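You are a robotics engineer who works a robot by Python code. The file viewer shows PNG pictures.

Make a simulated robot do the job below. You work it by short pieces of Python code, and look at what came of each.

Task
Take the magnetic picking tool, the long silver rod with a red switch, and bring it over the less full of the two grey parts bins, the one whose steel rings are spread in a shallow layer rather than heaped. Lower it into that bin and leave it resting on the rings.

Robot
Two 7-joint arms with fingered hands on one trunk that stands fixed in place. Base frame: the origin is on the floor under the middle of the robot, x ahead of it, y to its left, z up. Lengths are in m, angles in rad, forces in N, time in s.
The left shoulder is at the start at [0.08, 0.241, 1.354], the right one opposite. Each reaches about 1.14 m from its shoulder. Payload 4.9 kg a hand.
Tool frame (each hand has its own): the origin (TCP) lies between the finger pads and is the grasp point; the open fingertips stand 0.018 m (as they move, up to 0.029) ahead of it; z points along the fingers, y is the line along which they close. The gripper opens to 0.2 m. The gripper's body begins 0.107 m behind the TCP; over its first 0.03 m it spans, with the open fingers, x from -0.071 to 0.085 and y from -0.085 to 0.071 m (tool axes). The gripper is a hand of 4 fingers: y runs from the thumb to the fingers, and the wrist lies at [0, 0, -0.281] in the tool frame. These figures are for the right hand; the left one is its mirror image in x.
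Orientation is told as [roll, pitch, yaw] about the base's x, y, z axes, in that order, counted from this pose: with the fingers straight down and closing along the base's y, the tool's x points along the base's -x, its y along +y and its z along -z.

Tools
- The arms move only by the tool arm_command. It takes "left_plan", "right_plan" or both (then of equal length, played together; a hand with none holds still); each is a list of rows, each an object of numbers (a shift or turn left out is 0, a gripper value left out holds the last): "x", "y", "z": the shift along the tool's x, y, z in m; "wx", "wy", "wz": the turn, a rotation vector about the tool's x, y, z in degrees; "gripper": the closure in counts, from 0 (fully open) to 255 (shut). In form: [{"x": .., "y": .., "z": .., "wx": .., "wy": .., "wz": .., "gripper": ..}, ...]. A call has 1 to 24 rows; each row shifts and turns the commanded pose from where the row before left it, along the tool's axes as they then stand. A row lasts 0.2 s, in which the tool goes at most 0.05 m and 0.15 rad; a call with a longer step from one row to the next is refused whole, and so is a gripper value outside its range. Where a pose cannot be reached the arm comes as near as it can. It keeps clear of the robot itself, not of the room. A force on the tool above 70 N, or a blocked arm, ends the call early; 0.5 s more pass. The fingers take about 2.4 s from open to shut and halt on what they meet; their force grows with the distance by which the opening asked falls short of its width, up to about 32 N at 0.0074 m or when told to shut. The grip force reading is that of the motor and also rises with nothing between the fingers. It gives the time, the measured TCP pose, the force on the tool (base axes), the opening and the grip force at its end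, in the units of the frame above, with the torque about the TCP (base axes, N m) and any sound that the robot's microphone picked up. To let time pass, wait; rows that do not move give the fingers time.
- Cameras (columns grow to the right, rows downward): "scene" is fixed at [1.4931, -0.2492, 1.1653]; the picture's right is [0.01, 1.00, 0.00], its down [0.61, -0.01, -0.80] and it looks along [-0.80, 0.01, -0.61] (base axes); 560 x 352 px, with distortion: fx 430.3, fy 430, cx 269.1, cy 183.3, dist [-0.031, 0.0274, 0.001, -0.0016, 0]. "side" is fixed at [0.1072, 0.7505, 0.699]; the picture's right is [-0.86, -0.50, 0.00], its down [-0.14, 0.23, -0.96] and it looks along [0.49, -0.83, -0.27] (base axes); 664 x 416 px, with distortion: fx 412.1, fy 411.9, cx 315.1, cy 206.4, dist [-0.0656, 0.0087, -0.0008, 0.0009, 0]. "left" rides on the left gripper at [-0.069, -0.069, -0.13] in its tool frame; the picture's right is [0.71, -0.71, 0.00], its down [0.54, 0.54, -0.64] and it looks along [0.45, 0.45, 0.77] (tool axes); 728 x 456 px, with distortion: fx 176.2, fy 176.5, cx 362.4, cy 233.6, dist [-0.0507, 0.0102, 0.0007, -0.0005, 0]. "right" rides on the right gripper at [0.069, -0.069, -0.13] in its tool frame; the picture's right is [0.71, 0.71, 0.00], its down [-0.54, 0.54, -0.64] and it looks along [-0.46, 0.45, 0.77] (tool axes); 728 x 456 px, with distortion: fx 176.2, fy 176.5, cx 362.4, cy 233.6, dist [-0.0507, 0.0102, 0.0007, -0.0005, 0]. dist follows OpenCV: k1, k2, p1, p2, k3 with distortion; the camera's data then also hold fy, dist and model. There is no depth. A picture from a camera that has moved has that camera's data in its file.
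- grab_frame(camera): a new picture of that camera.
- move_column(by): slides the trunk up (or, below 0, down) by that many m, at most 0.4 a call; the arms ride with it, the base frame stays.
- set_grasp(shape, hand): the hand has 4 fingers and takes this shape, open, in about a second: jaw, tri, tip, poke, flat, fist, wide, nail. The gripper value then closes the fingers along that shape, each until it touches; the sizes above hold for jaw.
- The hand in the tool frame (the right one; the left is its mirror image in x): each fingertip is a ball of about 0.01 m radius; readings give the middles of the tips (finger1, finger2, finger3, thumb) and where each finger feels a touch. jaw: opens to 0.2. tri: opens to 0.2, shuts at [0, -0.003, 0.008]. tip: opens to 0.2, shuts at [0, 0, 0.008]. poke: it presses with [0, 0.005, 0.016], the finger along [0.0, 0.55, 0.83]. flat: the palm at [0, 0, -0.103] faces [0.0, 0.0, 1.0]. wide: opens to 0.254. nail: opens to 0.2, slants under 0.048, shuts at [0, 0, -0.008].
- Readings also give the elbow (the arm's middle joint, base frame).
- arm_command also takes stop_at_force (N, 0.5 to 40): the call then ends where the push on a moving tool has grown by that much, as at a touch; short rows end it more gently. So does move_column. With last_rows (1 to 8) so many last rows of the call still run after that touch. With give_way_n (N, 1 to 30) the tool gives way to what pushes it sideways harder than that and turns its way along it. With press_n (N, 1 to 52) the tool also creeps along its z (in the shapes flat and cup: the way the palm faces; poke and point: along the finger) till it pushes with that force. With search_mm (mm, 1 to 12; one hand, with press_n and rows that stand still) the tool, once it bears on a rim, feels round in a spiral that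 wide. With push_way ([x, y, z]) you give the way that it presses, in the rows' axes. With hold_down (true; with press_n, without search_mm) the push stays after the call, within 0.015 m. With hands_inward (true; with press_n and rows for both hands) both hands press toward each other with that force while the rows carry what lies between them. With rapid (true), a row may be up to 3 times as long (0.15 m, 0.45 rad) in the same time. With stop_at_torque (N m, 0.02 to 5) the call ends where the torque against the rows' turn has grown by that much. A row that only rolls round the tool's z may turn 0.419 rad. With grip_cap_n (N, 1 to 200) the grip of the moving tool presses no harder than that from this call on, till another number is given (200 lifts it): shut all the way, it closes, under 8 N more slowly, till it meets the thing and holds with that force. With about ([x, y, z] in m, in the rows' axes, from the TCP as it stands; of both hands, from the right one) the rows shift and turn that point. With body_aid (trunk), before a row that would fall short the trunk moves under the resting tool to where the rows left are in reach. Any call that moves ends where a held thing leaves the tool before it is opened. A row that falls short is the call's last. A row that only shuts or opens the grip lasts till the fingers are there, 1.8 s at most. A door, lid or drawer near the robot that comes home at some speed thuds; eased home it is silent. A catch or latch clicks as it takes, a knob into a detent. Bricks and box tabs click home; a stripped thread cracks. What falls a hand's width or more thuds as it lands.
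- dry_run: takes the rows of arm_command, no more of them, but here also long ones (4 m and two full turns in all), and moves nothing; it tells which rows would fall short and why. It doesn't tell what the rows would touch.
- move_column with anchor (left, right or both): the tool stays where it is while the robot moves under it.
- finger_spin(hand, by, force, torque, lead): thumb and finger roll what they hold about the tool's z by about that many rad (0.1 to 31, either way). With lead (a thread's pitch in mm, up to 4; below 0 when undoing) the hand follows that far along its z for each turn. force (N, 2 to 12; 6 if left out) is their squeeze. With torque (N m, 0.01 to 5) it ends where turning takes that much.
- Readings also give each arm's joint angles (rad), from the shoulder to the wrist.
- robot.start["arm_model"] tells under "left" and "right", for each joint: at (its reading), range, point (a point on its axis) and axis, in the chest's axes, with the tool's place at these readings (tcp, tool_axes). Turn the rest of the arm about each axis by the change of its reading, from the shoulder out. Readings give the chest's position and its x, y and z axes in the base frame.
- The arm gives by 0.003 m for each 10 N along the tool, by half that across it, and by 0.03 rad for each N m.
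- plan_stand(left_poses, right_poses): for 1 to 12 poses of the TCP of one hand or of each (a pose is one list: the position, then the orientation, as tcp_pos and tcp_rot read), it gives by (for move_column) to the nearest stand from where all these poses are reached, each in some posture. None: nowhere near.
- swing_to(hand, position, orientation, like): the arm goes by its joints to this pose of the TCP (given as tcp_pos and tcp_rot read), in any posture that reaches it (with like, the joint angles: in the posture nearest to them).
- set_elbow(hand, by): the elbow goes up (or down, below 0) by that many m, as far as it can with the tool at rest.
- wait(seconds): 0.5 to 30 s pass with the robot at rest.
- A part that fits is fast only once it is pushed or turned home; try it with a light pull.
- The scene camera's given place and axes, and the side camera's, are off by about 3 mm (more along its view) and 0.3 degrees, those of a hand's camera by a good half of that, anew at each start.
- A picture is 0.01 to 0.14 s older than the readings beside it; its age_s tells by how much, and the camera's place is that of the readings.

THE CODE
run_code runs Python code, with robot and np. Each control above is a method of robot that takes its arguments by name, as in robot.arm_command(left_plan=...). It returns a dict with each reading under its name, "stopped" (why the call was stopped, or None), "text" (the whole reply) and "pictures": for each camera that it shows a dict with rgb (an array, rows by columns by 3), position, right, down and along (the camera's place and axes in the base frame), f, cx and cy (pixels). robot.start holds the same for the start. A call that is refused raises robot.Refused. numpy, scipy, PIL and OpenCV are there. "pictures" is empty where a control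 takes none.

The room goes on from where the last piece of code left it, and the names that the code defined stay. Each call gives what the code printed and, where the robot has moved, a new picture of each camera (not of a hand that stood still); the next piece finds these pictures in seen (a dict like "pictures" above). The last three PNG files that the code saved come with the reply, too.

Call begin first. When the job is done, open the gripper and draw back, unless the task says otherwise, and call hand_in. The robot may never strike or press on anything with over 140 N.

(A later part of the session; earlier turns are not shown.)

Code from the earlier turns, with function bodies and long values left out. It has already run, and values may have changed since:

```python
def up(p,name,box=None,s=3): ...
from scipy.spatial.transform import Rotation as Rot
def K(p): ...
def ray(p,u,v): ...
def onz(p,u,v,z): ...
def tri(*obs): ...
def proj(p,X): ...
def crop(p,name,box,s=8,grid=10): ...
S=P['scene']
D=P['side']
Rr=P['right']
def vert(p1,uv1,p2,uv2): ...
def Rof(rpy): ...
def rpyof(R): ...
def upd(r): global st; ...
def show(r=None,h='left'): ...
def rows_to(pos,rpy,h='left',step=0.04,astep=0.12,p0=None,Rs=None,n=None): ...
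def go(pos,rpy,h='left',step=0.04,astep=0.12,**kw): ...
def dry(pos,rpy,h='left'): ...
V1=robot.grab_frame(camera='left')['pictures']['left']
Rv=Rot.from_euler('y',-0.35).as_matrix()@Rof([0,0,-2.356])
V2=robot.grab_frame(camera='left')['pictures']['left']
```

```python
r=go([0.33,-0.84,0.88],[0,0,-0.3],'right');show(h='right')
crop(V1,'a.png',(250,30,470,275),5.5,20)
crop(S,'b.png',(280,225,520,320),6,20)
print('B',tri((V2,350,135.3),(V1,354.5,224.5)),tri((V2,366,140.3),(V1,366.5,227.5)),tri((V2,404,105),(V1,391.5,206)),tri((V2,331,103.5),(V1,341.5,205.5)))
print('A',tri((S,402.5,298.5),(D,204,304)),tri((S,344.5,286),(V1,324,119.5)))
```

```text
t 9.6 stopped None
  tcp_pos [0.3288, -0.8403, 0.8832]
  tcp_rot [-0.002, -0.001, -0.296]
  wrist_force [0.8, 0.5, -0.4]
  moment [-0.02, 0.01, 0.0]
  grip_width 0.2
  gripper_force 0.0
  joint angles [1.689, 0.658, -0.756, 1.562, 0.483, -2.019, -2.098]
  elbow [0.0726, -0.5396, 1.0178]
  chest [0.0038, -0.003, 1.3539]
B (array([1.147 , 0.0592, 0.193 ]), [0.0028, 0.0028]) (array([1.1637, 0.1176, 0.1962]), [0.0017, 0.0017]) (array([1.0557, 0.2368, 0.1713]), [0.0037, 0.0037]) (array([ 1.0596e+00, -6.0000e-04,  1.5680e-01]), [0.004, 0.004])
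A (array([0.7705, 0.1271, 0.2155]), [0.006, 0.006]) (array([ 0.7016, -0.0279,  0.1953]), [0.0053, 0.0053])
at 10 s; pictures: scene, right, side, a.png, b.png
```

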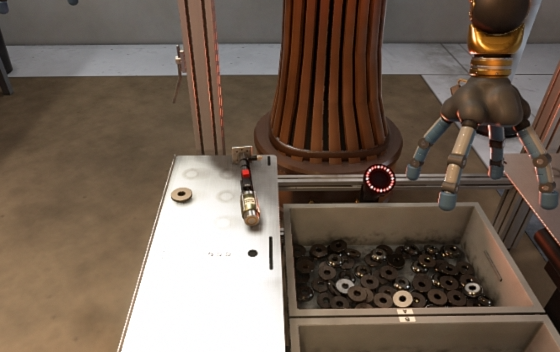

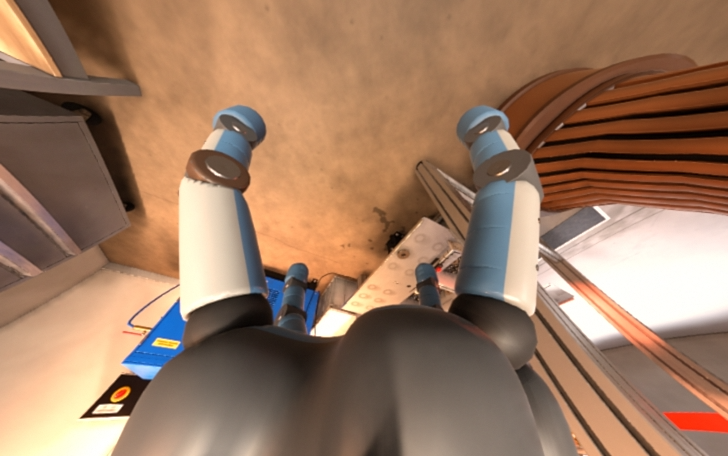

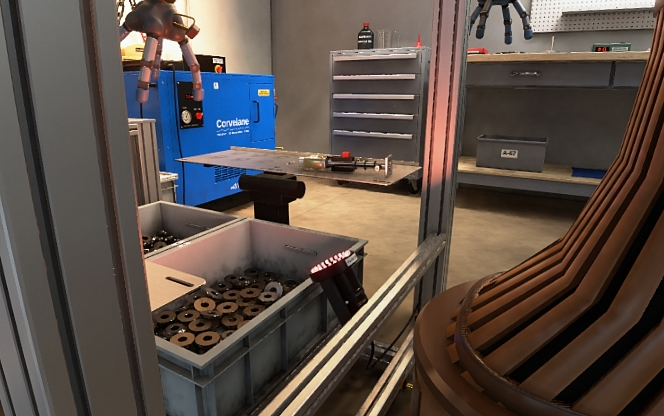

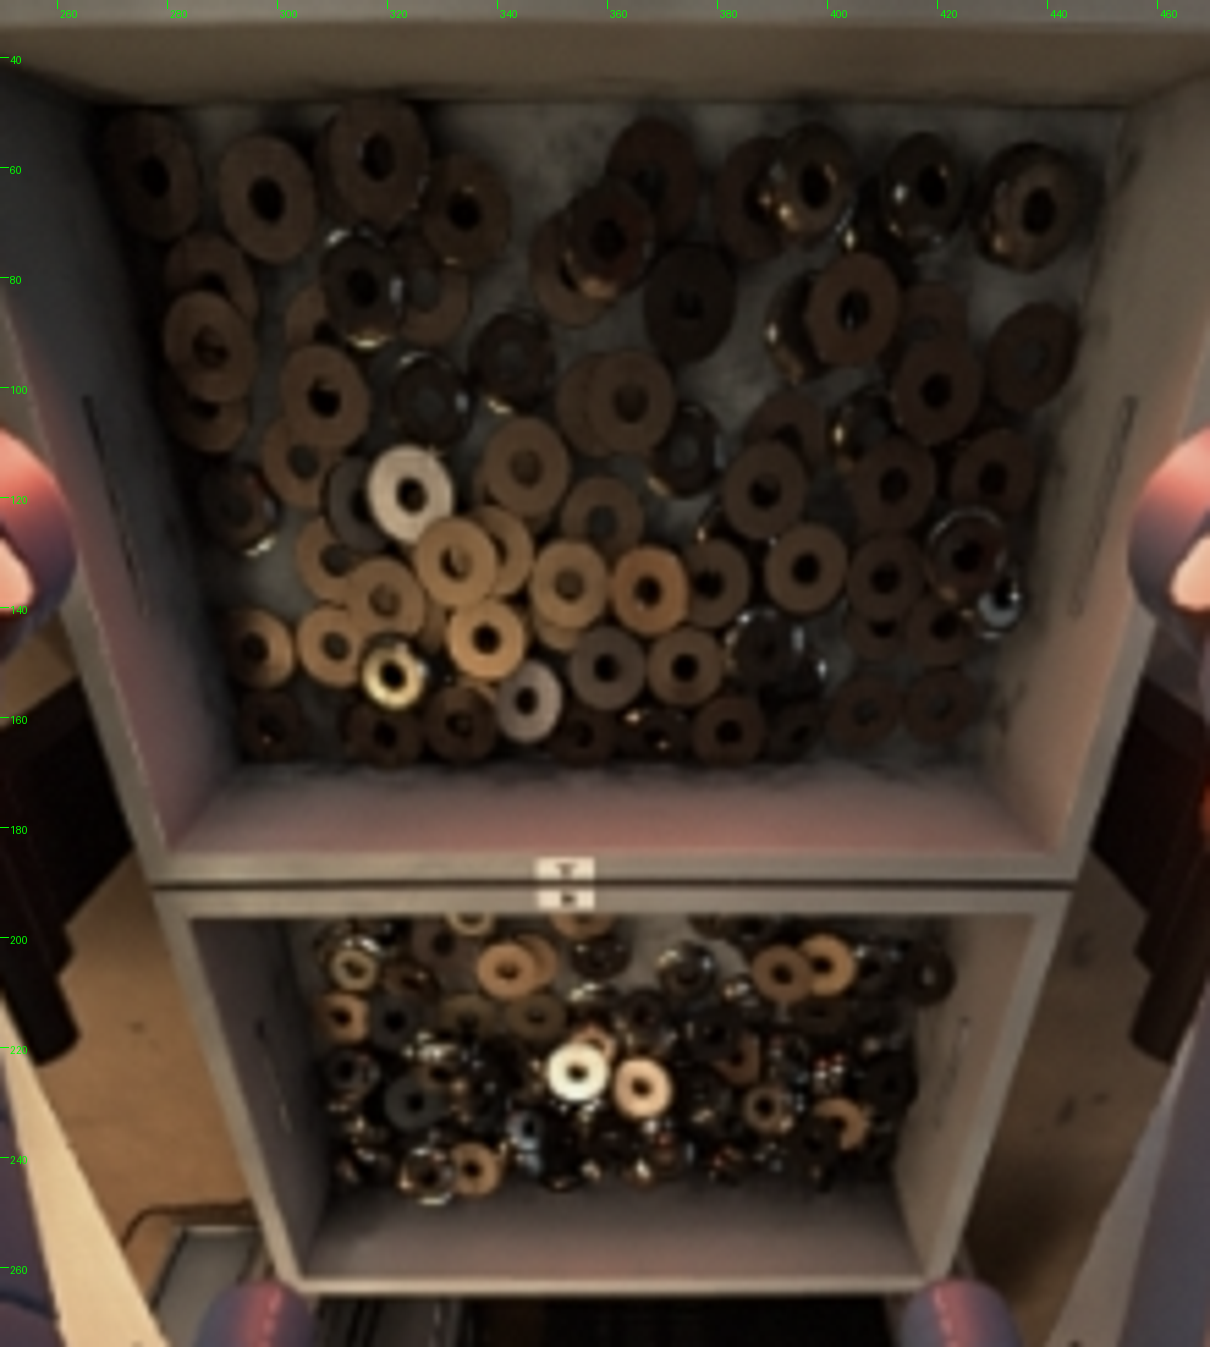

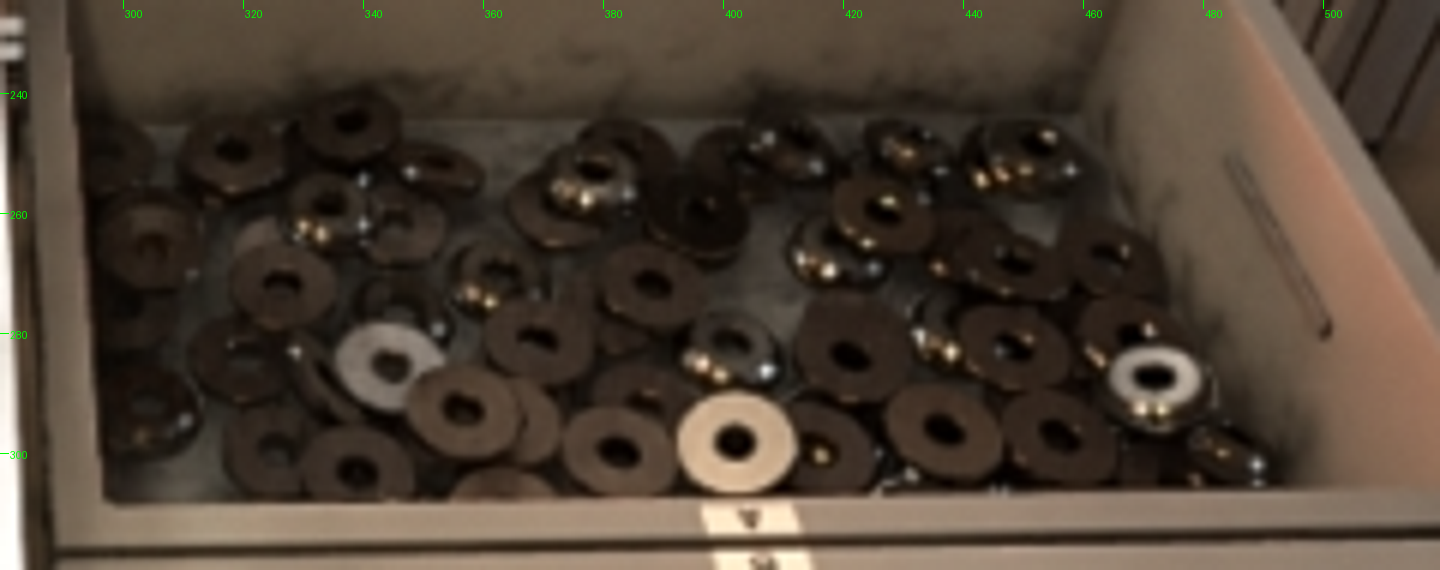

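```python
RR=seen['right']
print(onz(RR,140,90,0),onz(RR,132,207,0))
def lean(yaw,a): return Rot.from_euler('y',-a).as_matrix()@Rof([0,0,yaw])
r=go([0.82,0.1,0.75],lean(-0.8,0.35))
r=go([0.82,0.1,0.75],lean(0.785,0.45));show()
r=upd(robot.move_column(by=-0.2,anchor='left'));show();show(h='right')
```

```text
[ 0.71268995 -1.80793442  0.        ] [ 1.544534   -2.03631538  0.        ]
t 15.8 stopped None
  tcp_pos [0.8193, 0.0994, 0.7506]
  tcp_rot [-0.325, -0.308, 0.833]
  wrist_force [0.7, -0.2, -0.2]
  moment [0.05, -0.01, 0.05]
  grip_width 0.1998
  gripper_force 0.0
  joint angles [-0.396, 0.422, 0.255, 1.367, -0.164, -1.33, 2.496]
  elbow [0.2861, 0.1657, 0.9626]
  chest [0.0049, -0.0045, 1.3525]
t 19.3 stopped None
  tcp_pos [0.8199, 0.0995, 0.7506]
  tcp_rot [-0.328, -0.311, 0.827]
  wrist_force [-0.2, -0.4, 0.5]
  moment [0.01, 0.04, 0.0]
  grip_width 0.1998
  gripper_force 0.0
  joint angles [-0.389, 0.567, 0.232, 1.644, -0.194, -1.744, 2.435]
  elbow [0.3395, 0.1473, 0.7985]
  chest [0.0035, -0.0033, 1.1548]
t 19.3 stopped None
  tcp_pos [0.3272, -0.8404, 0.6841]
  tcp_rot [-0.004, -0.001, -0.296]
  wrist_force [-0.5, 0.2, -0.9]
  moment [0.04, 0.02, 0.03]
  grip_width 0.2
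  gripper_force 0.0
  joint angles [1.696, 0.667, -0.773, 1.564, 0.496, -2.016, -2.087]
  elbow [0.0704, -0.5421, 0.8187]
  chest [0.0035, -0.0033, 1.1548]
at 19 s; pictures: scene, right, left, side
```

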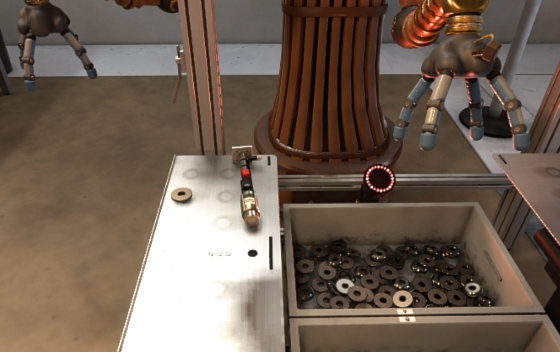

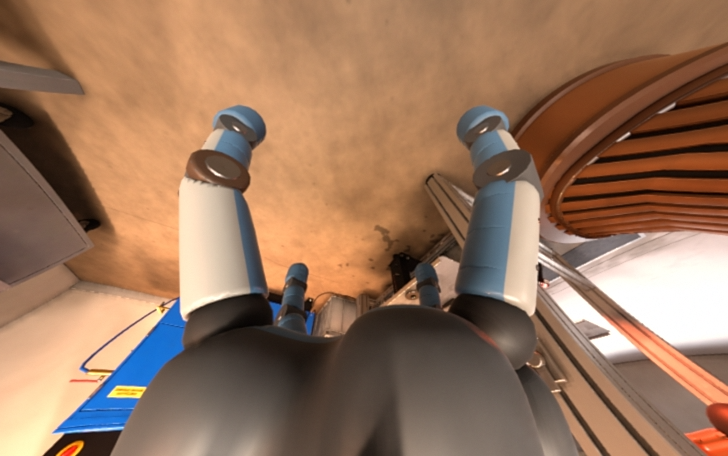

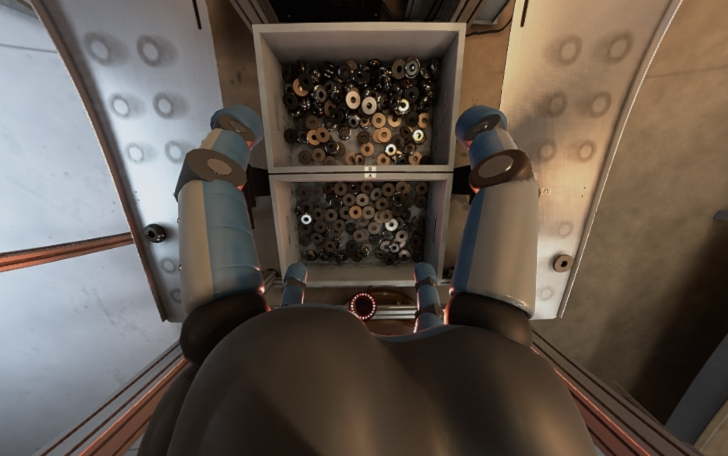

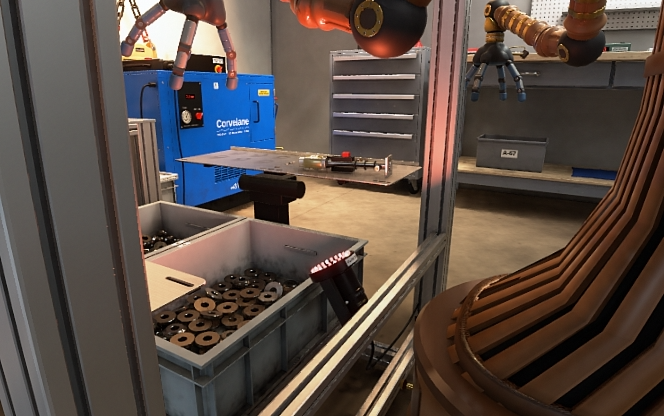

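```python
r=upd(robot.move_column(by=-0.14,anchor='left'));print(r['stopped'],r['chest position'],r['right_tcp_pos'],r['right_elbow'])
W={}
Rl=lean(0.785,0.6)
for nm,p in [('B1',[1.0,0.16,0.49]),('B2',[1.0,0.04,0.49])]:
    r=go(p,Rl);print(nm,r['stopped'],r['left_tcp_pos'],r['left_elbow'])
    robot.wait(seconds=0.5)
    W[nm]=robot.grab_frame(camera='left')['pictures']['left']
crop(W['B1'],'a.png',(200,40,560,300),4,20)
crop(W['B2'],'b.png',(160,40,520,300),4,20)
```

```text
None [0.0035, -0.0023, 1.0139] [0.3268, -0.8409, 0.5443] [0.0693, -0.5425, 0.6819]
B1 None [0.997, 0.1619, 0.4891] [0.42, 0.176, 0.7296]
B2 None [0.9987, 0.0375, 0.4911] [0.4315, 0.1253, 0.7648]
at 28 s; pictures: scene, right, left, side, a.png, b.png
```

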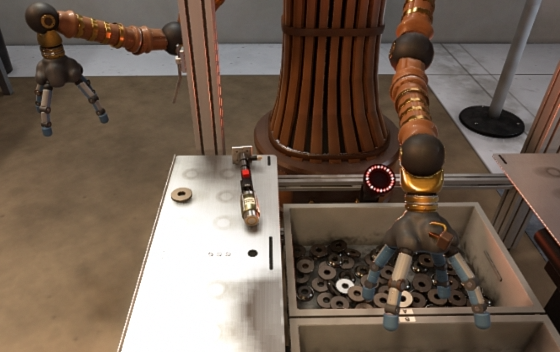

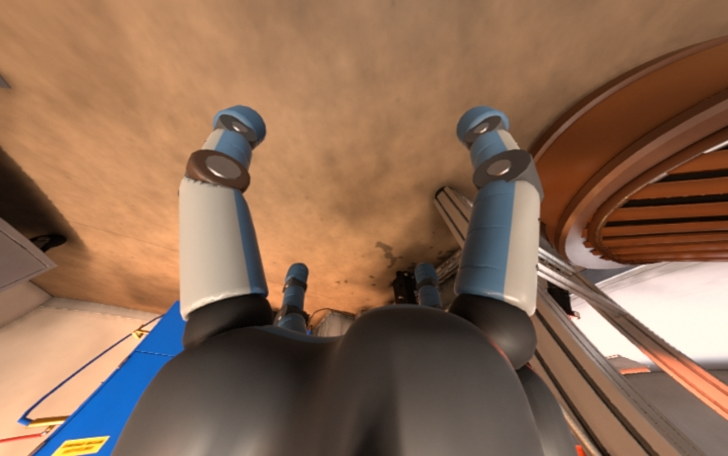

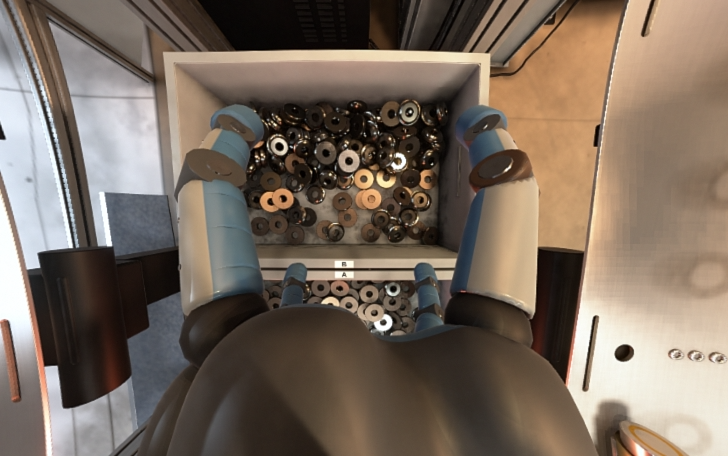

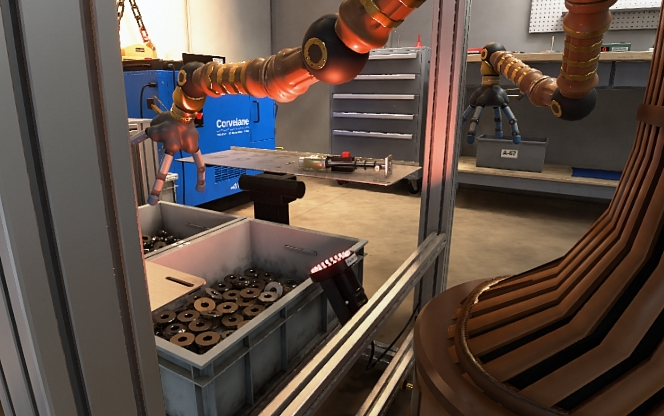

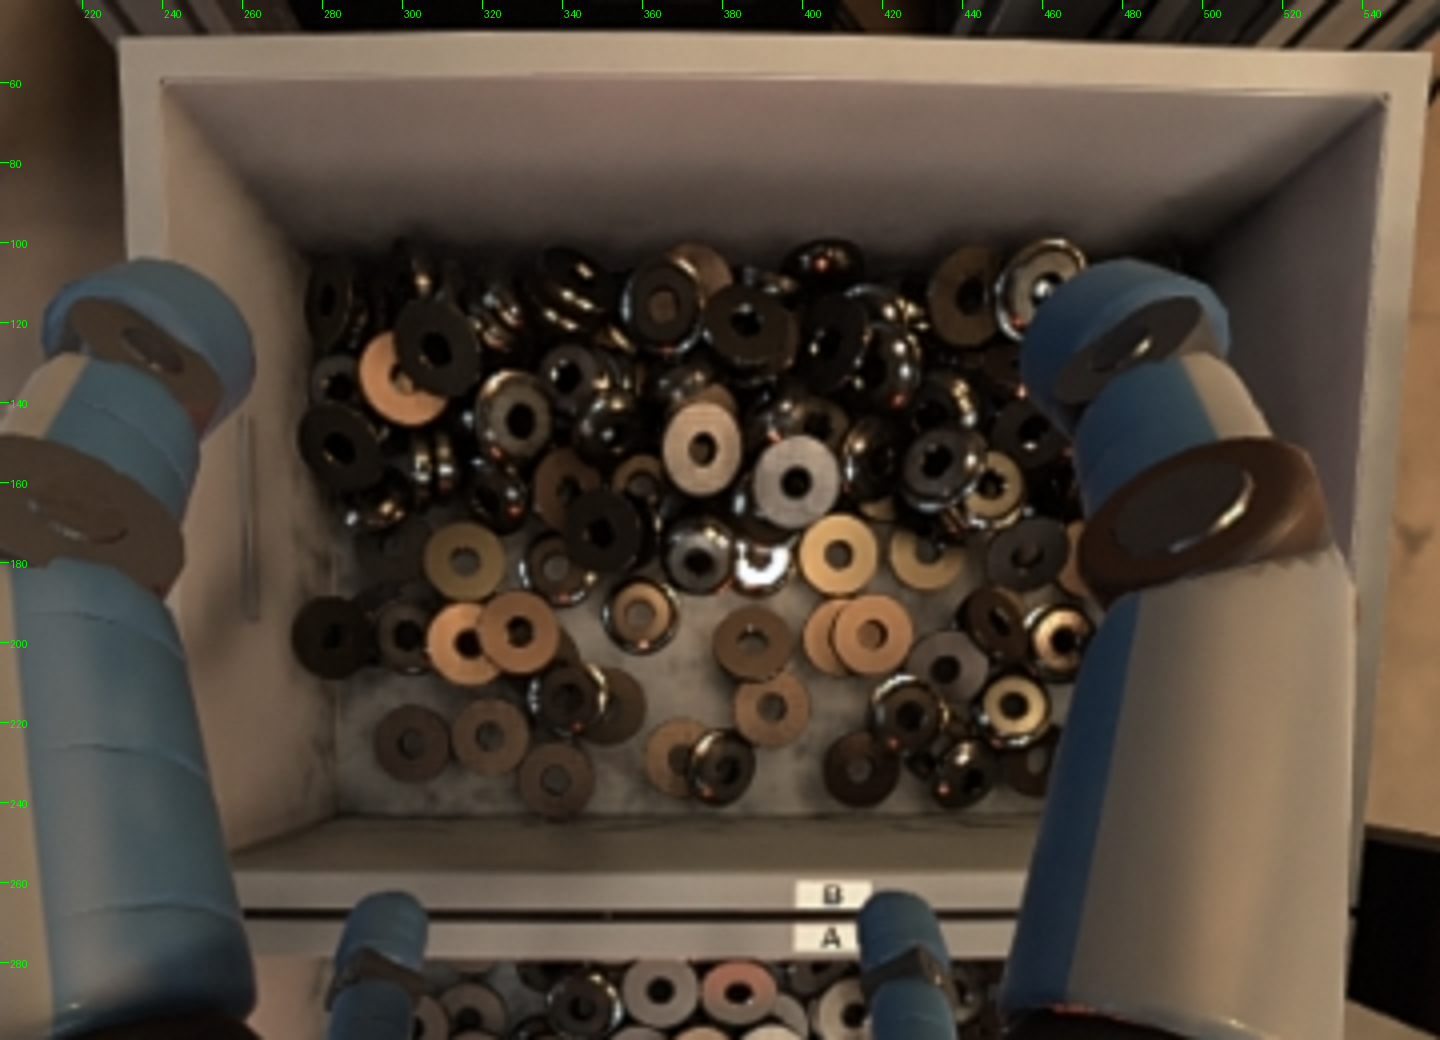

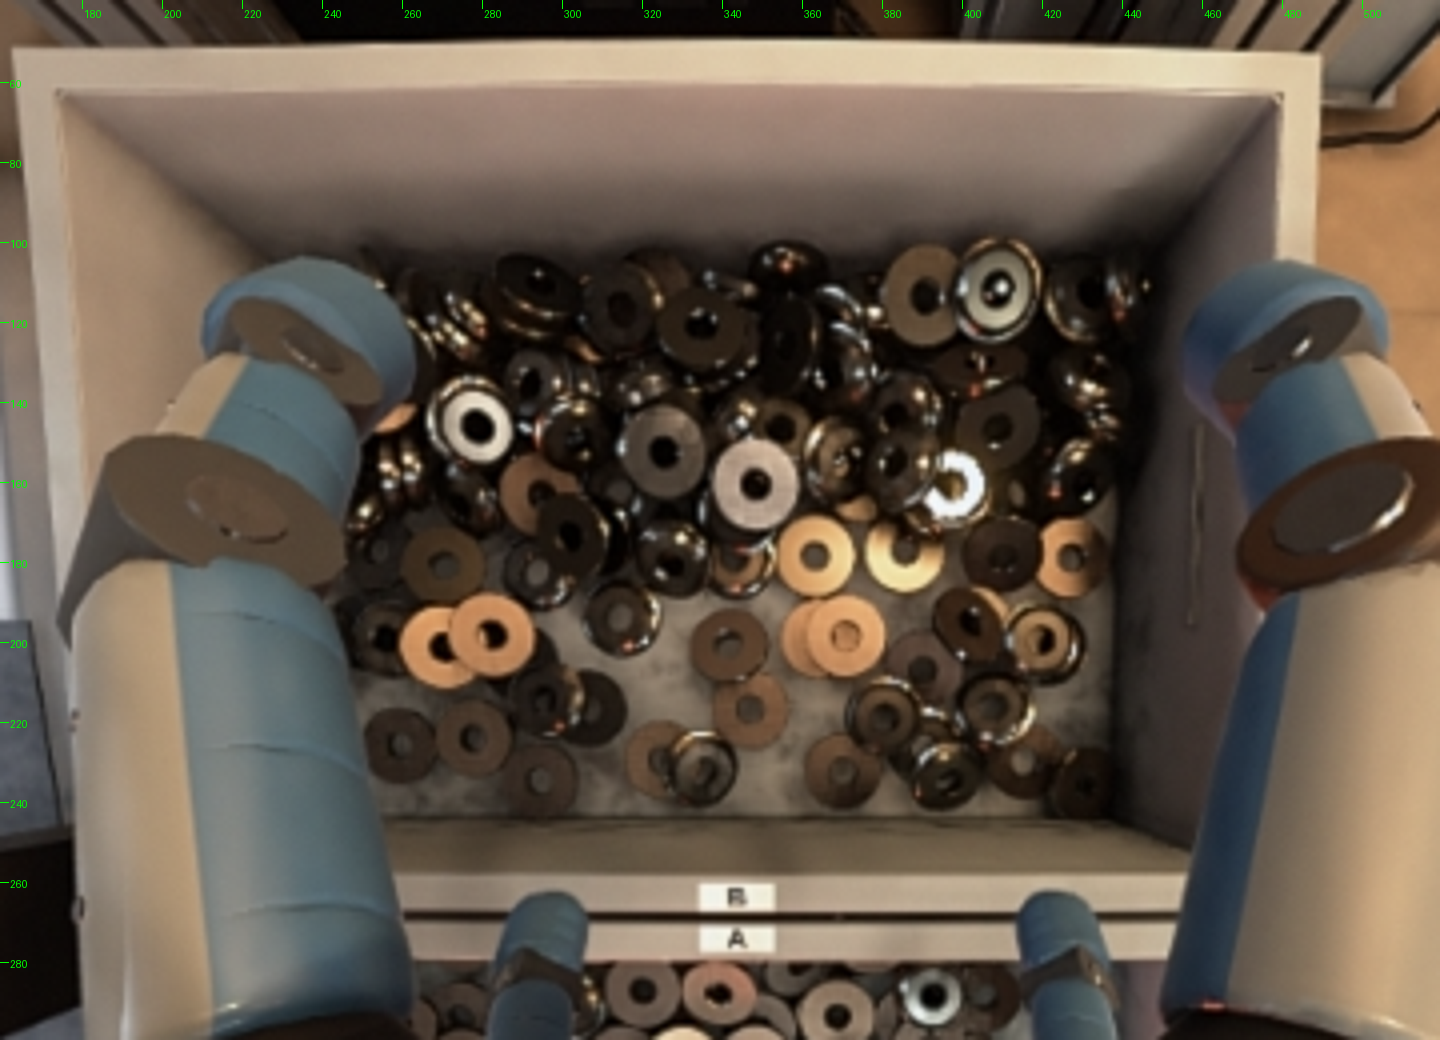

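```python
for nm,p in [('A2',[0.66,0.04,0.52]),('A1',[0.66,0.16,0.52])]:
    r=go(p,lean(0.785,0.4));print(nm,r['stopped'],r['left_tcp_pos'],r['left_elbow'],r['left_joint angles'])
    robot.wait(seconds=0.5)
    W[nm]=robot.grab_frame(camera='left')['pictures']['left']
crop(W['A1'],'a.png',(200,20,560,280),4,20)
crop(W['A2'],'b.png',(160,20,520,280),4,20)
def c1(x,y): return (W['B1'],200+x/4-.5,40+y/4-.5)
def c2(x,y): return (W['B2'],160+x/4-.5,40+y/4-.5)
for a,b in [((797,482),(756,484)),((702,449),(665,452)),((747,322),(702,321)),((1046,291),(998,288)),((519,422),(478,427)),((838,554),(815,555)),((771,707),(750,709)),((555,780),(540,781)),((518,631),(491,635)),((832,895),(737,897))]:
    print(tri(c1(*a),c2(*b)))
```

```text
A2 None [0.6601, 0.0427, 0.5181] [0.1988, 0.1689, 0.5872] [-0.595, 0.225, 0.229, 1.925, -0.19, -1.751, 2.642]
A1 None [0.6642, 0.1575, 0.5211] [0.1922, 0.2004, 0.5829] [-0.456, 0.182, 0.321, 1.997, -0.103, -1.773, 2.438]
(array([1.1424, 0.072 , 0.2025]), [0.0, 0.0])
(array([1.1653, 0.1304, 0.1933]), [0.0001, 0.0001])
(array([1.2379, 0.1043, 0.2062]), [0.0013, 0.0013])
(array([ 1.2531, -0.0735,  0.2172]), [0.0004, 0.0004])
(array([1.1758, 0.2424, 0.2098]), [0.0005, 0.0005])
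(array([1.1074, 0.0352, 0.1619]), [0.0, 0.0])
(array([1.0032, 0.0798, 0.1655]), [0.0003, 0.0003])
(array([0.9526, 0.2288, 0.1619]), [0.0001, 0.0001])
(array([1.052 , 0.2485, 0.187 ]), [0.0002, 0.0002])
(array([0.9128, 0.0736, 0.3166]), [0.0005, 0.0005])
at 32 s; pictures: scene, left, side, a.png, b.png
```

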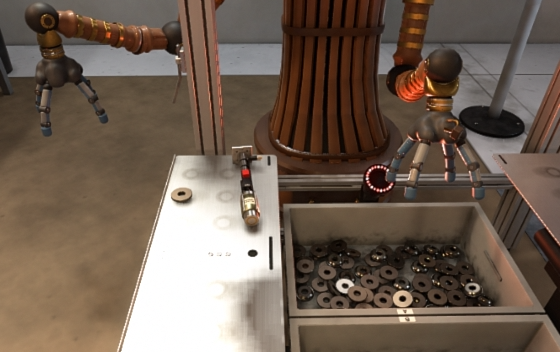

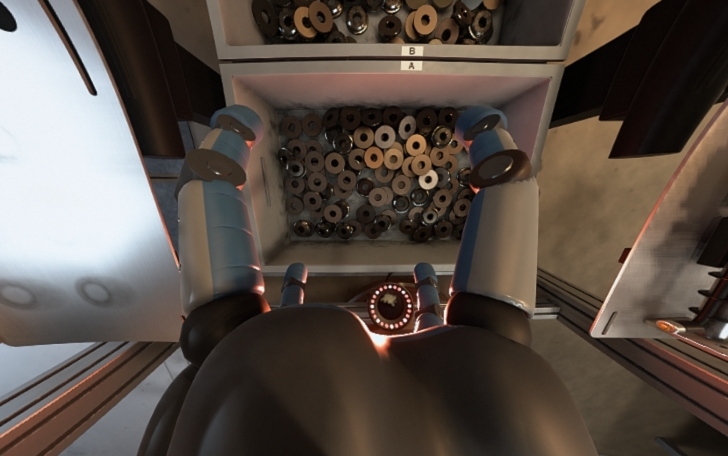

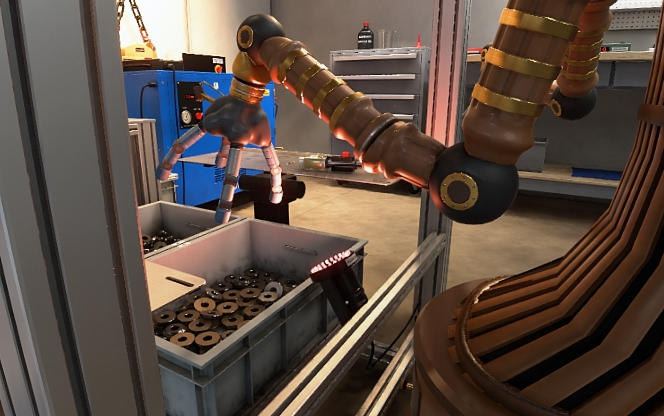

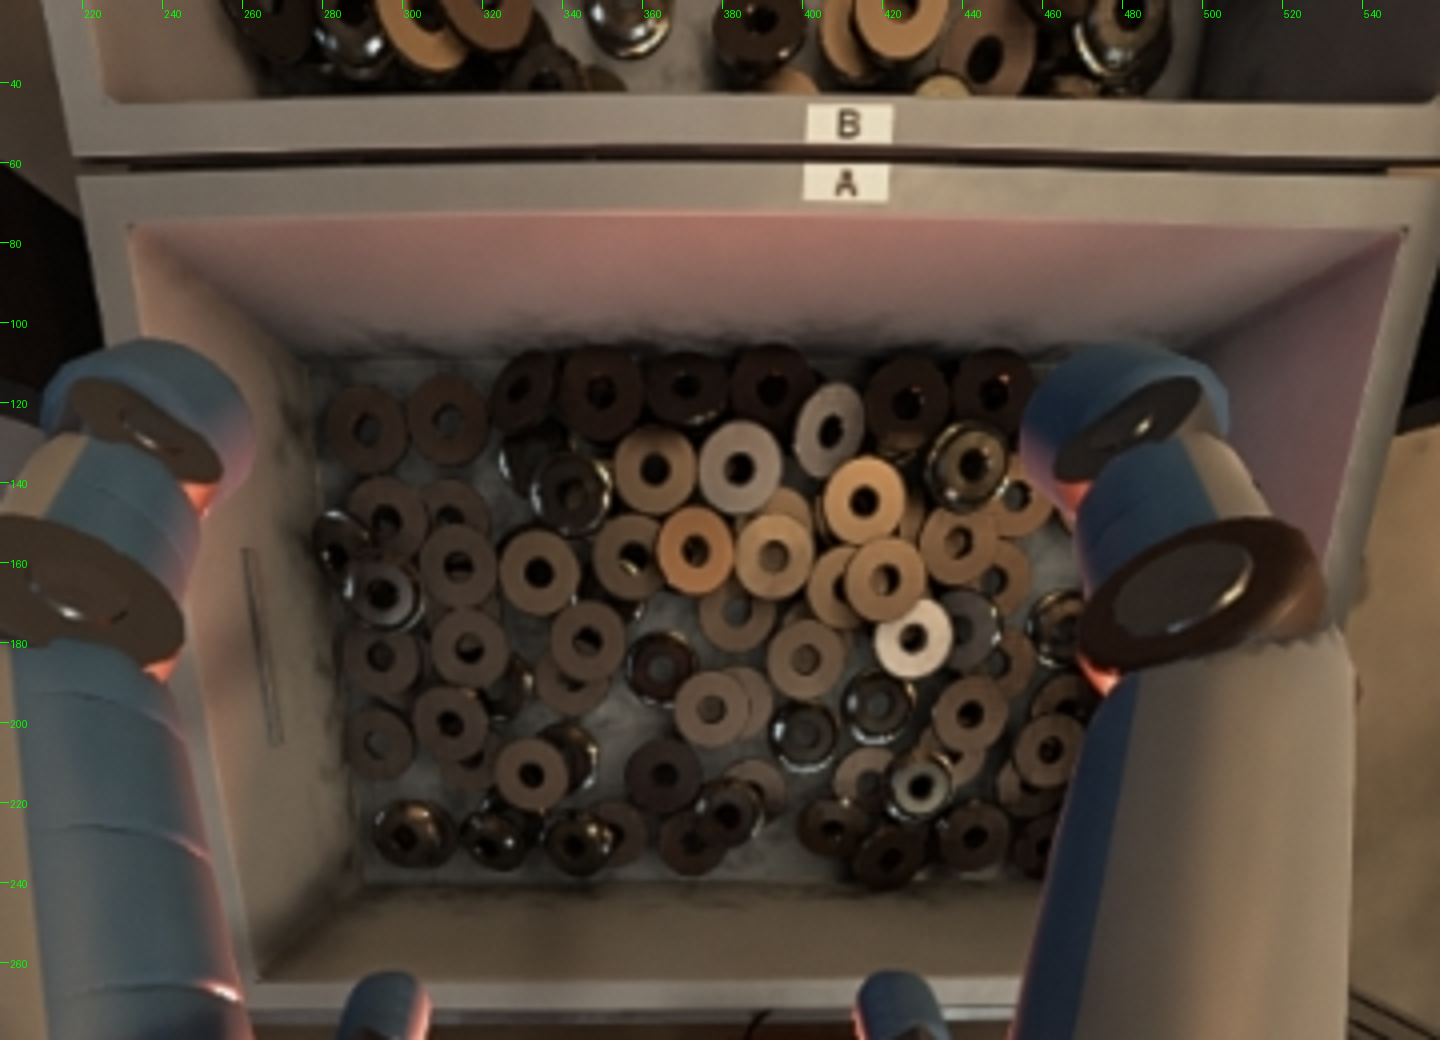

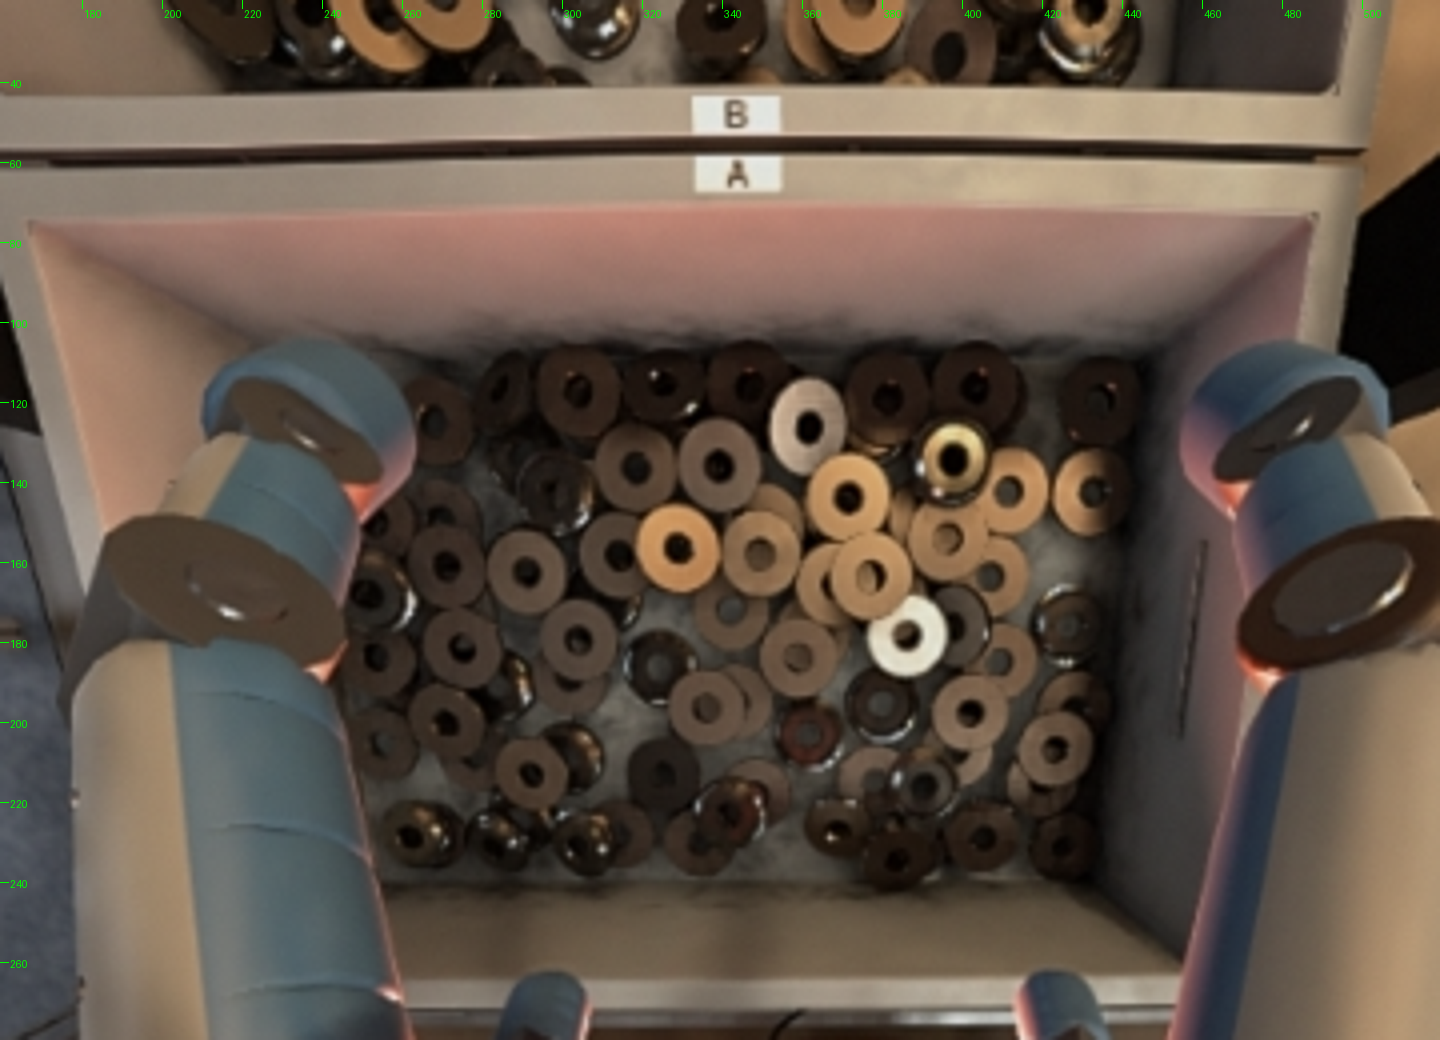

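```python
def a1(x,y): return (W['A1'],200+x/4-.5,20+y/4-.5)
def a2(x,y): return (W['A2'],160+x/4-.5,20+y/4-.5)
for a,b in [((912,637),(906,634)),((695,550),(678,548)),((739,467),(718,465)),((863,501),(847,496)),((884,578),(870,575)),((773,556),(760,553)),((539,572),(526,571)),((711,709),(706,707)),((737,611),(731,608)),((805,659),(797,656)),((969,713),(969,712)),((531,774),(531,773)),((447,420),(430,421)),((601,393),(578,391)),((469,649),(463,646)),((588,640),(578,640)),((661,668),(660,664)),((664,774),(664,774)),((846,183),(737,175))]:
    print(tri(a1(*a),a2(*b)))
for x,y in [(131,227),(1406,231),(260,978)]: print(onz(*a1(x,y),0.32).round(3))
print(onz(*a2(1186,960),0.32))
dry([0.66,0.0,0.68],lean(0,0.2))
```

```text
(array([ 0.7041, -0.0217,  0.1735]), [0.0004, 0.0004])
(array([0.7584, 0.1295, 0.1829]), [0.0003, 0.0003])
(array([0.8081, 0.1019, 0.1814]), [0.0001, 0.0001])
(array([0.7899, 0.0197, 0.1768]), [0.0007, 0.0007])
(array([0.7413, 0.0045, 0.1844]), [0.0002, 0.0002])
(array([0.7559, 0.0769, 0.1736]), [0.0005, 0.0005])
(array([0.746 , 0.2328, 0.1777]), [0.0003, 0.0003])
(array([0.6553, 0.1166, 0.1753]), [0.0006, 0.0006])
(array([0.7214, 0.0985, 0.1613]), [0.0007, 0.0007])
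(array([0.6894, 0.0528, 0.1778]), [0.0006, 0.0006])
(array([ 0.652 , -0.0678,  0.1737]), [0.0, 0.0])
(array([0.6093, 0.2458, 0.1738]), [0.0004, 0.0004])
(array([0.8396, 0.2889, 0.1708]), [0.0002, 0.0002])
(array([0.8524, 0.1891, 0.1771]), [0.0006, 0.0006])
(array([0.6976, 0.2844, 0.1724]), [0.0011, 0.0011])
(array([0.7017, 0.2014, 0.1787]), [0.0001, 0.0001])
(array([0.6832, 0.1514, 0.1551]), [0.0013, 0.0013])
(array([0.608 , 0.1496, 0.1717]), [0.0, 0.0])
(array([0.8923, 0.074 , 0.3158]), [0.0001, 0.0001])
[0.879 0.382 0.32 ]
[ 0.877 -0.173  0.32 ]
[0.521 0.383 0.32 ]
[ 0.53004982 -0.16661282  0.32      ]
every row is in reach
left fingertips at the last pose, as now bent (base frame): [[0.77, 0.001, 0.693], [0.661, 0.111, 0.672], [0.554, 0.0, 0.649], [0.663, -0.109, 0.671]]
at 32 s; pictures: scene, side
```

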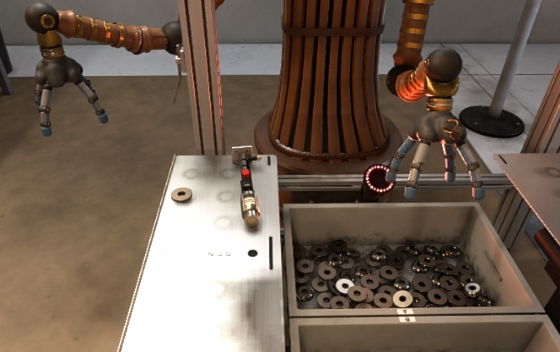

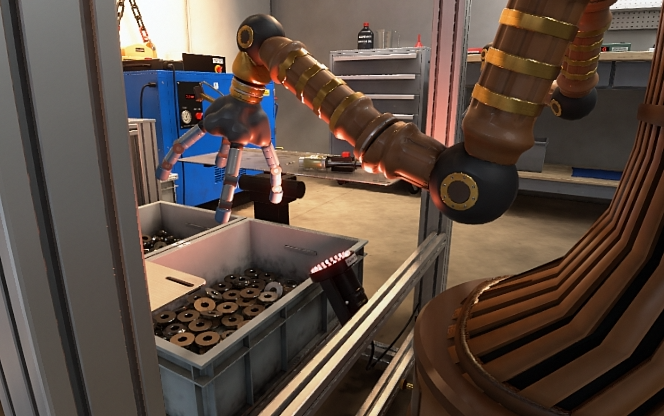

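```python
r=go([0.70,0.05,0.64],lean(-0.8,0.2));show()
r=go([0.70,-0.05,0.64],lean(-2.356,0.0));show()
dry([0.62,-0.24,0.63],[0,0,-2.356])
```

```text
t 35.7 stopped None
  tcp_pos [0.6999, 0.0497, 0.6368]
  tcp_rot [0.146, -0.137, -0.803]
  wrist_force [0.0, 0.6, -0.3]
  moment [0.01, 0.0, 0.02]
  grip_width 0.1998
  gripper_force 0.1
  joint angles [-0.923, 0.712, 0.829, 1.796, -0.604, -2.014, 0.609]
  elbow [0.2963, 0.0097, 0.6969]
  chest [0.0034, -0.0028, 1.015]
t 39.0 stopped None
  tcp_pos [0.7001, -0.05, 0.6421]
  tcp_rot [-0.001, -0.002, -2.355]
  wrist_force [0.0, -0.5, -0.4]
  moment [0.0, 0.0, 0.0]
  grip_width 0.1998
  gripper_force 0.2
  joint angles [-0.997, 0.946, 0.937, 1.496, -0.808, -2.021, -0.888]
  elbow [0.3134, -0.0589, 0.7711]
  chest [0.0039, -0.0042, 1.0128]
every row is in reach
left fingertips at the last pose, as now bent (base frame): [[0.542, -0.316, 0.622], [0.698, -0.316, 0.622], [0.698, -0.161, 0.622], [0.542, -0.161, 0.622]]
at 39 s; pictures: scene, left, side
```

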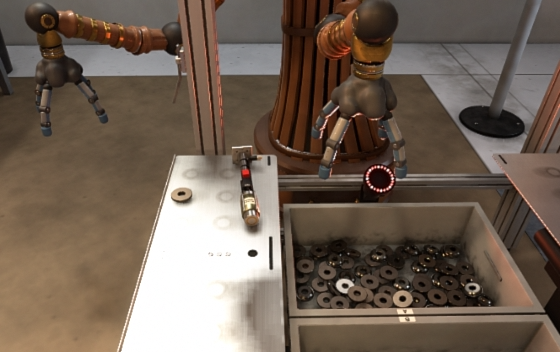

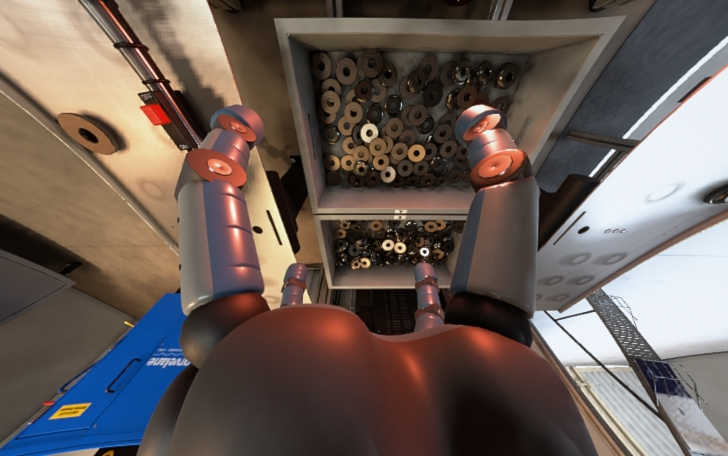

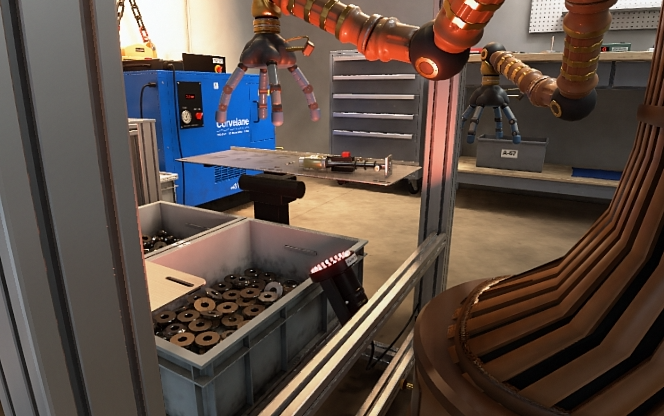

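```python
r=upd(robot.move_column(by=0.05,anchor='left'))
for nm,p in [('T1',[0.62,-0.24,0.61]),('T2',[0.62,-0.33,0.61])]:
    r=go(p,[0,0,-2.356]);print(nm,r['stopped'],r['left_tcp_pos'],r['left_tcp_rot'],r['left_elbow'],r['left_joint angles'])
    upd(robot.wait(seconds=0.5))
    W[nm]=robot.grab_frame(camera='left')['pictures']['left']
crop(W['T1'],'a.png',(220,0,460,280),4.5,20)
crop(W['T2'],'b.png',(280,0,520,280),4.5,20)
```

```text
T1 None [0.6235, -0.239, 0.6097] [-0.006, 0.004, -2.355] [0.2273, -0.1161, 0.8357] [-1.278, 0.997, 1.108, 1.276, -0.874, -1.772, -0.571]
T2 None [0.6178, -0.3306, 0.6122] [-0.002, 0.005, -2.355] [0.2471, -0.1322, 0.8784] [-1.232, 1.1, 1.063, 0.976, -0.902, -1.67, -0.367]
at 44 s; pictures: scene, right, left, side, a.png, b.png
```

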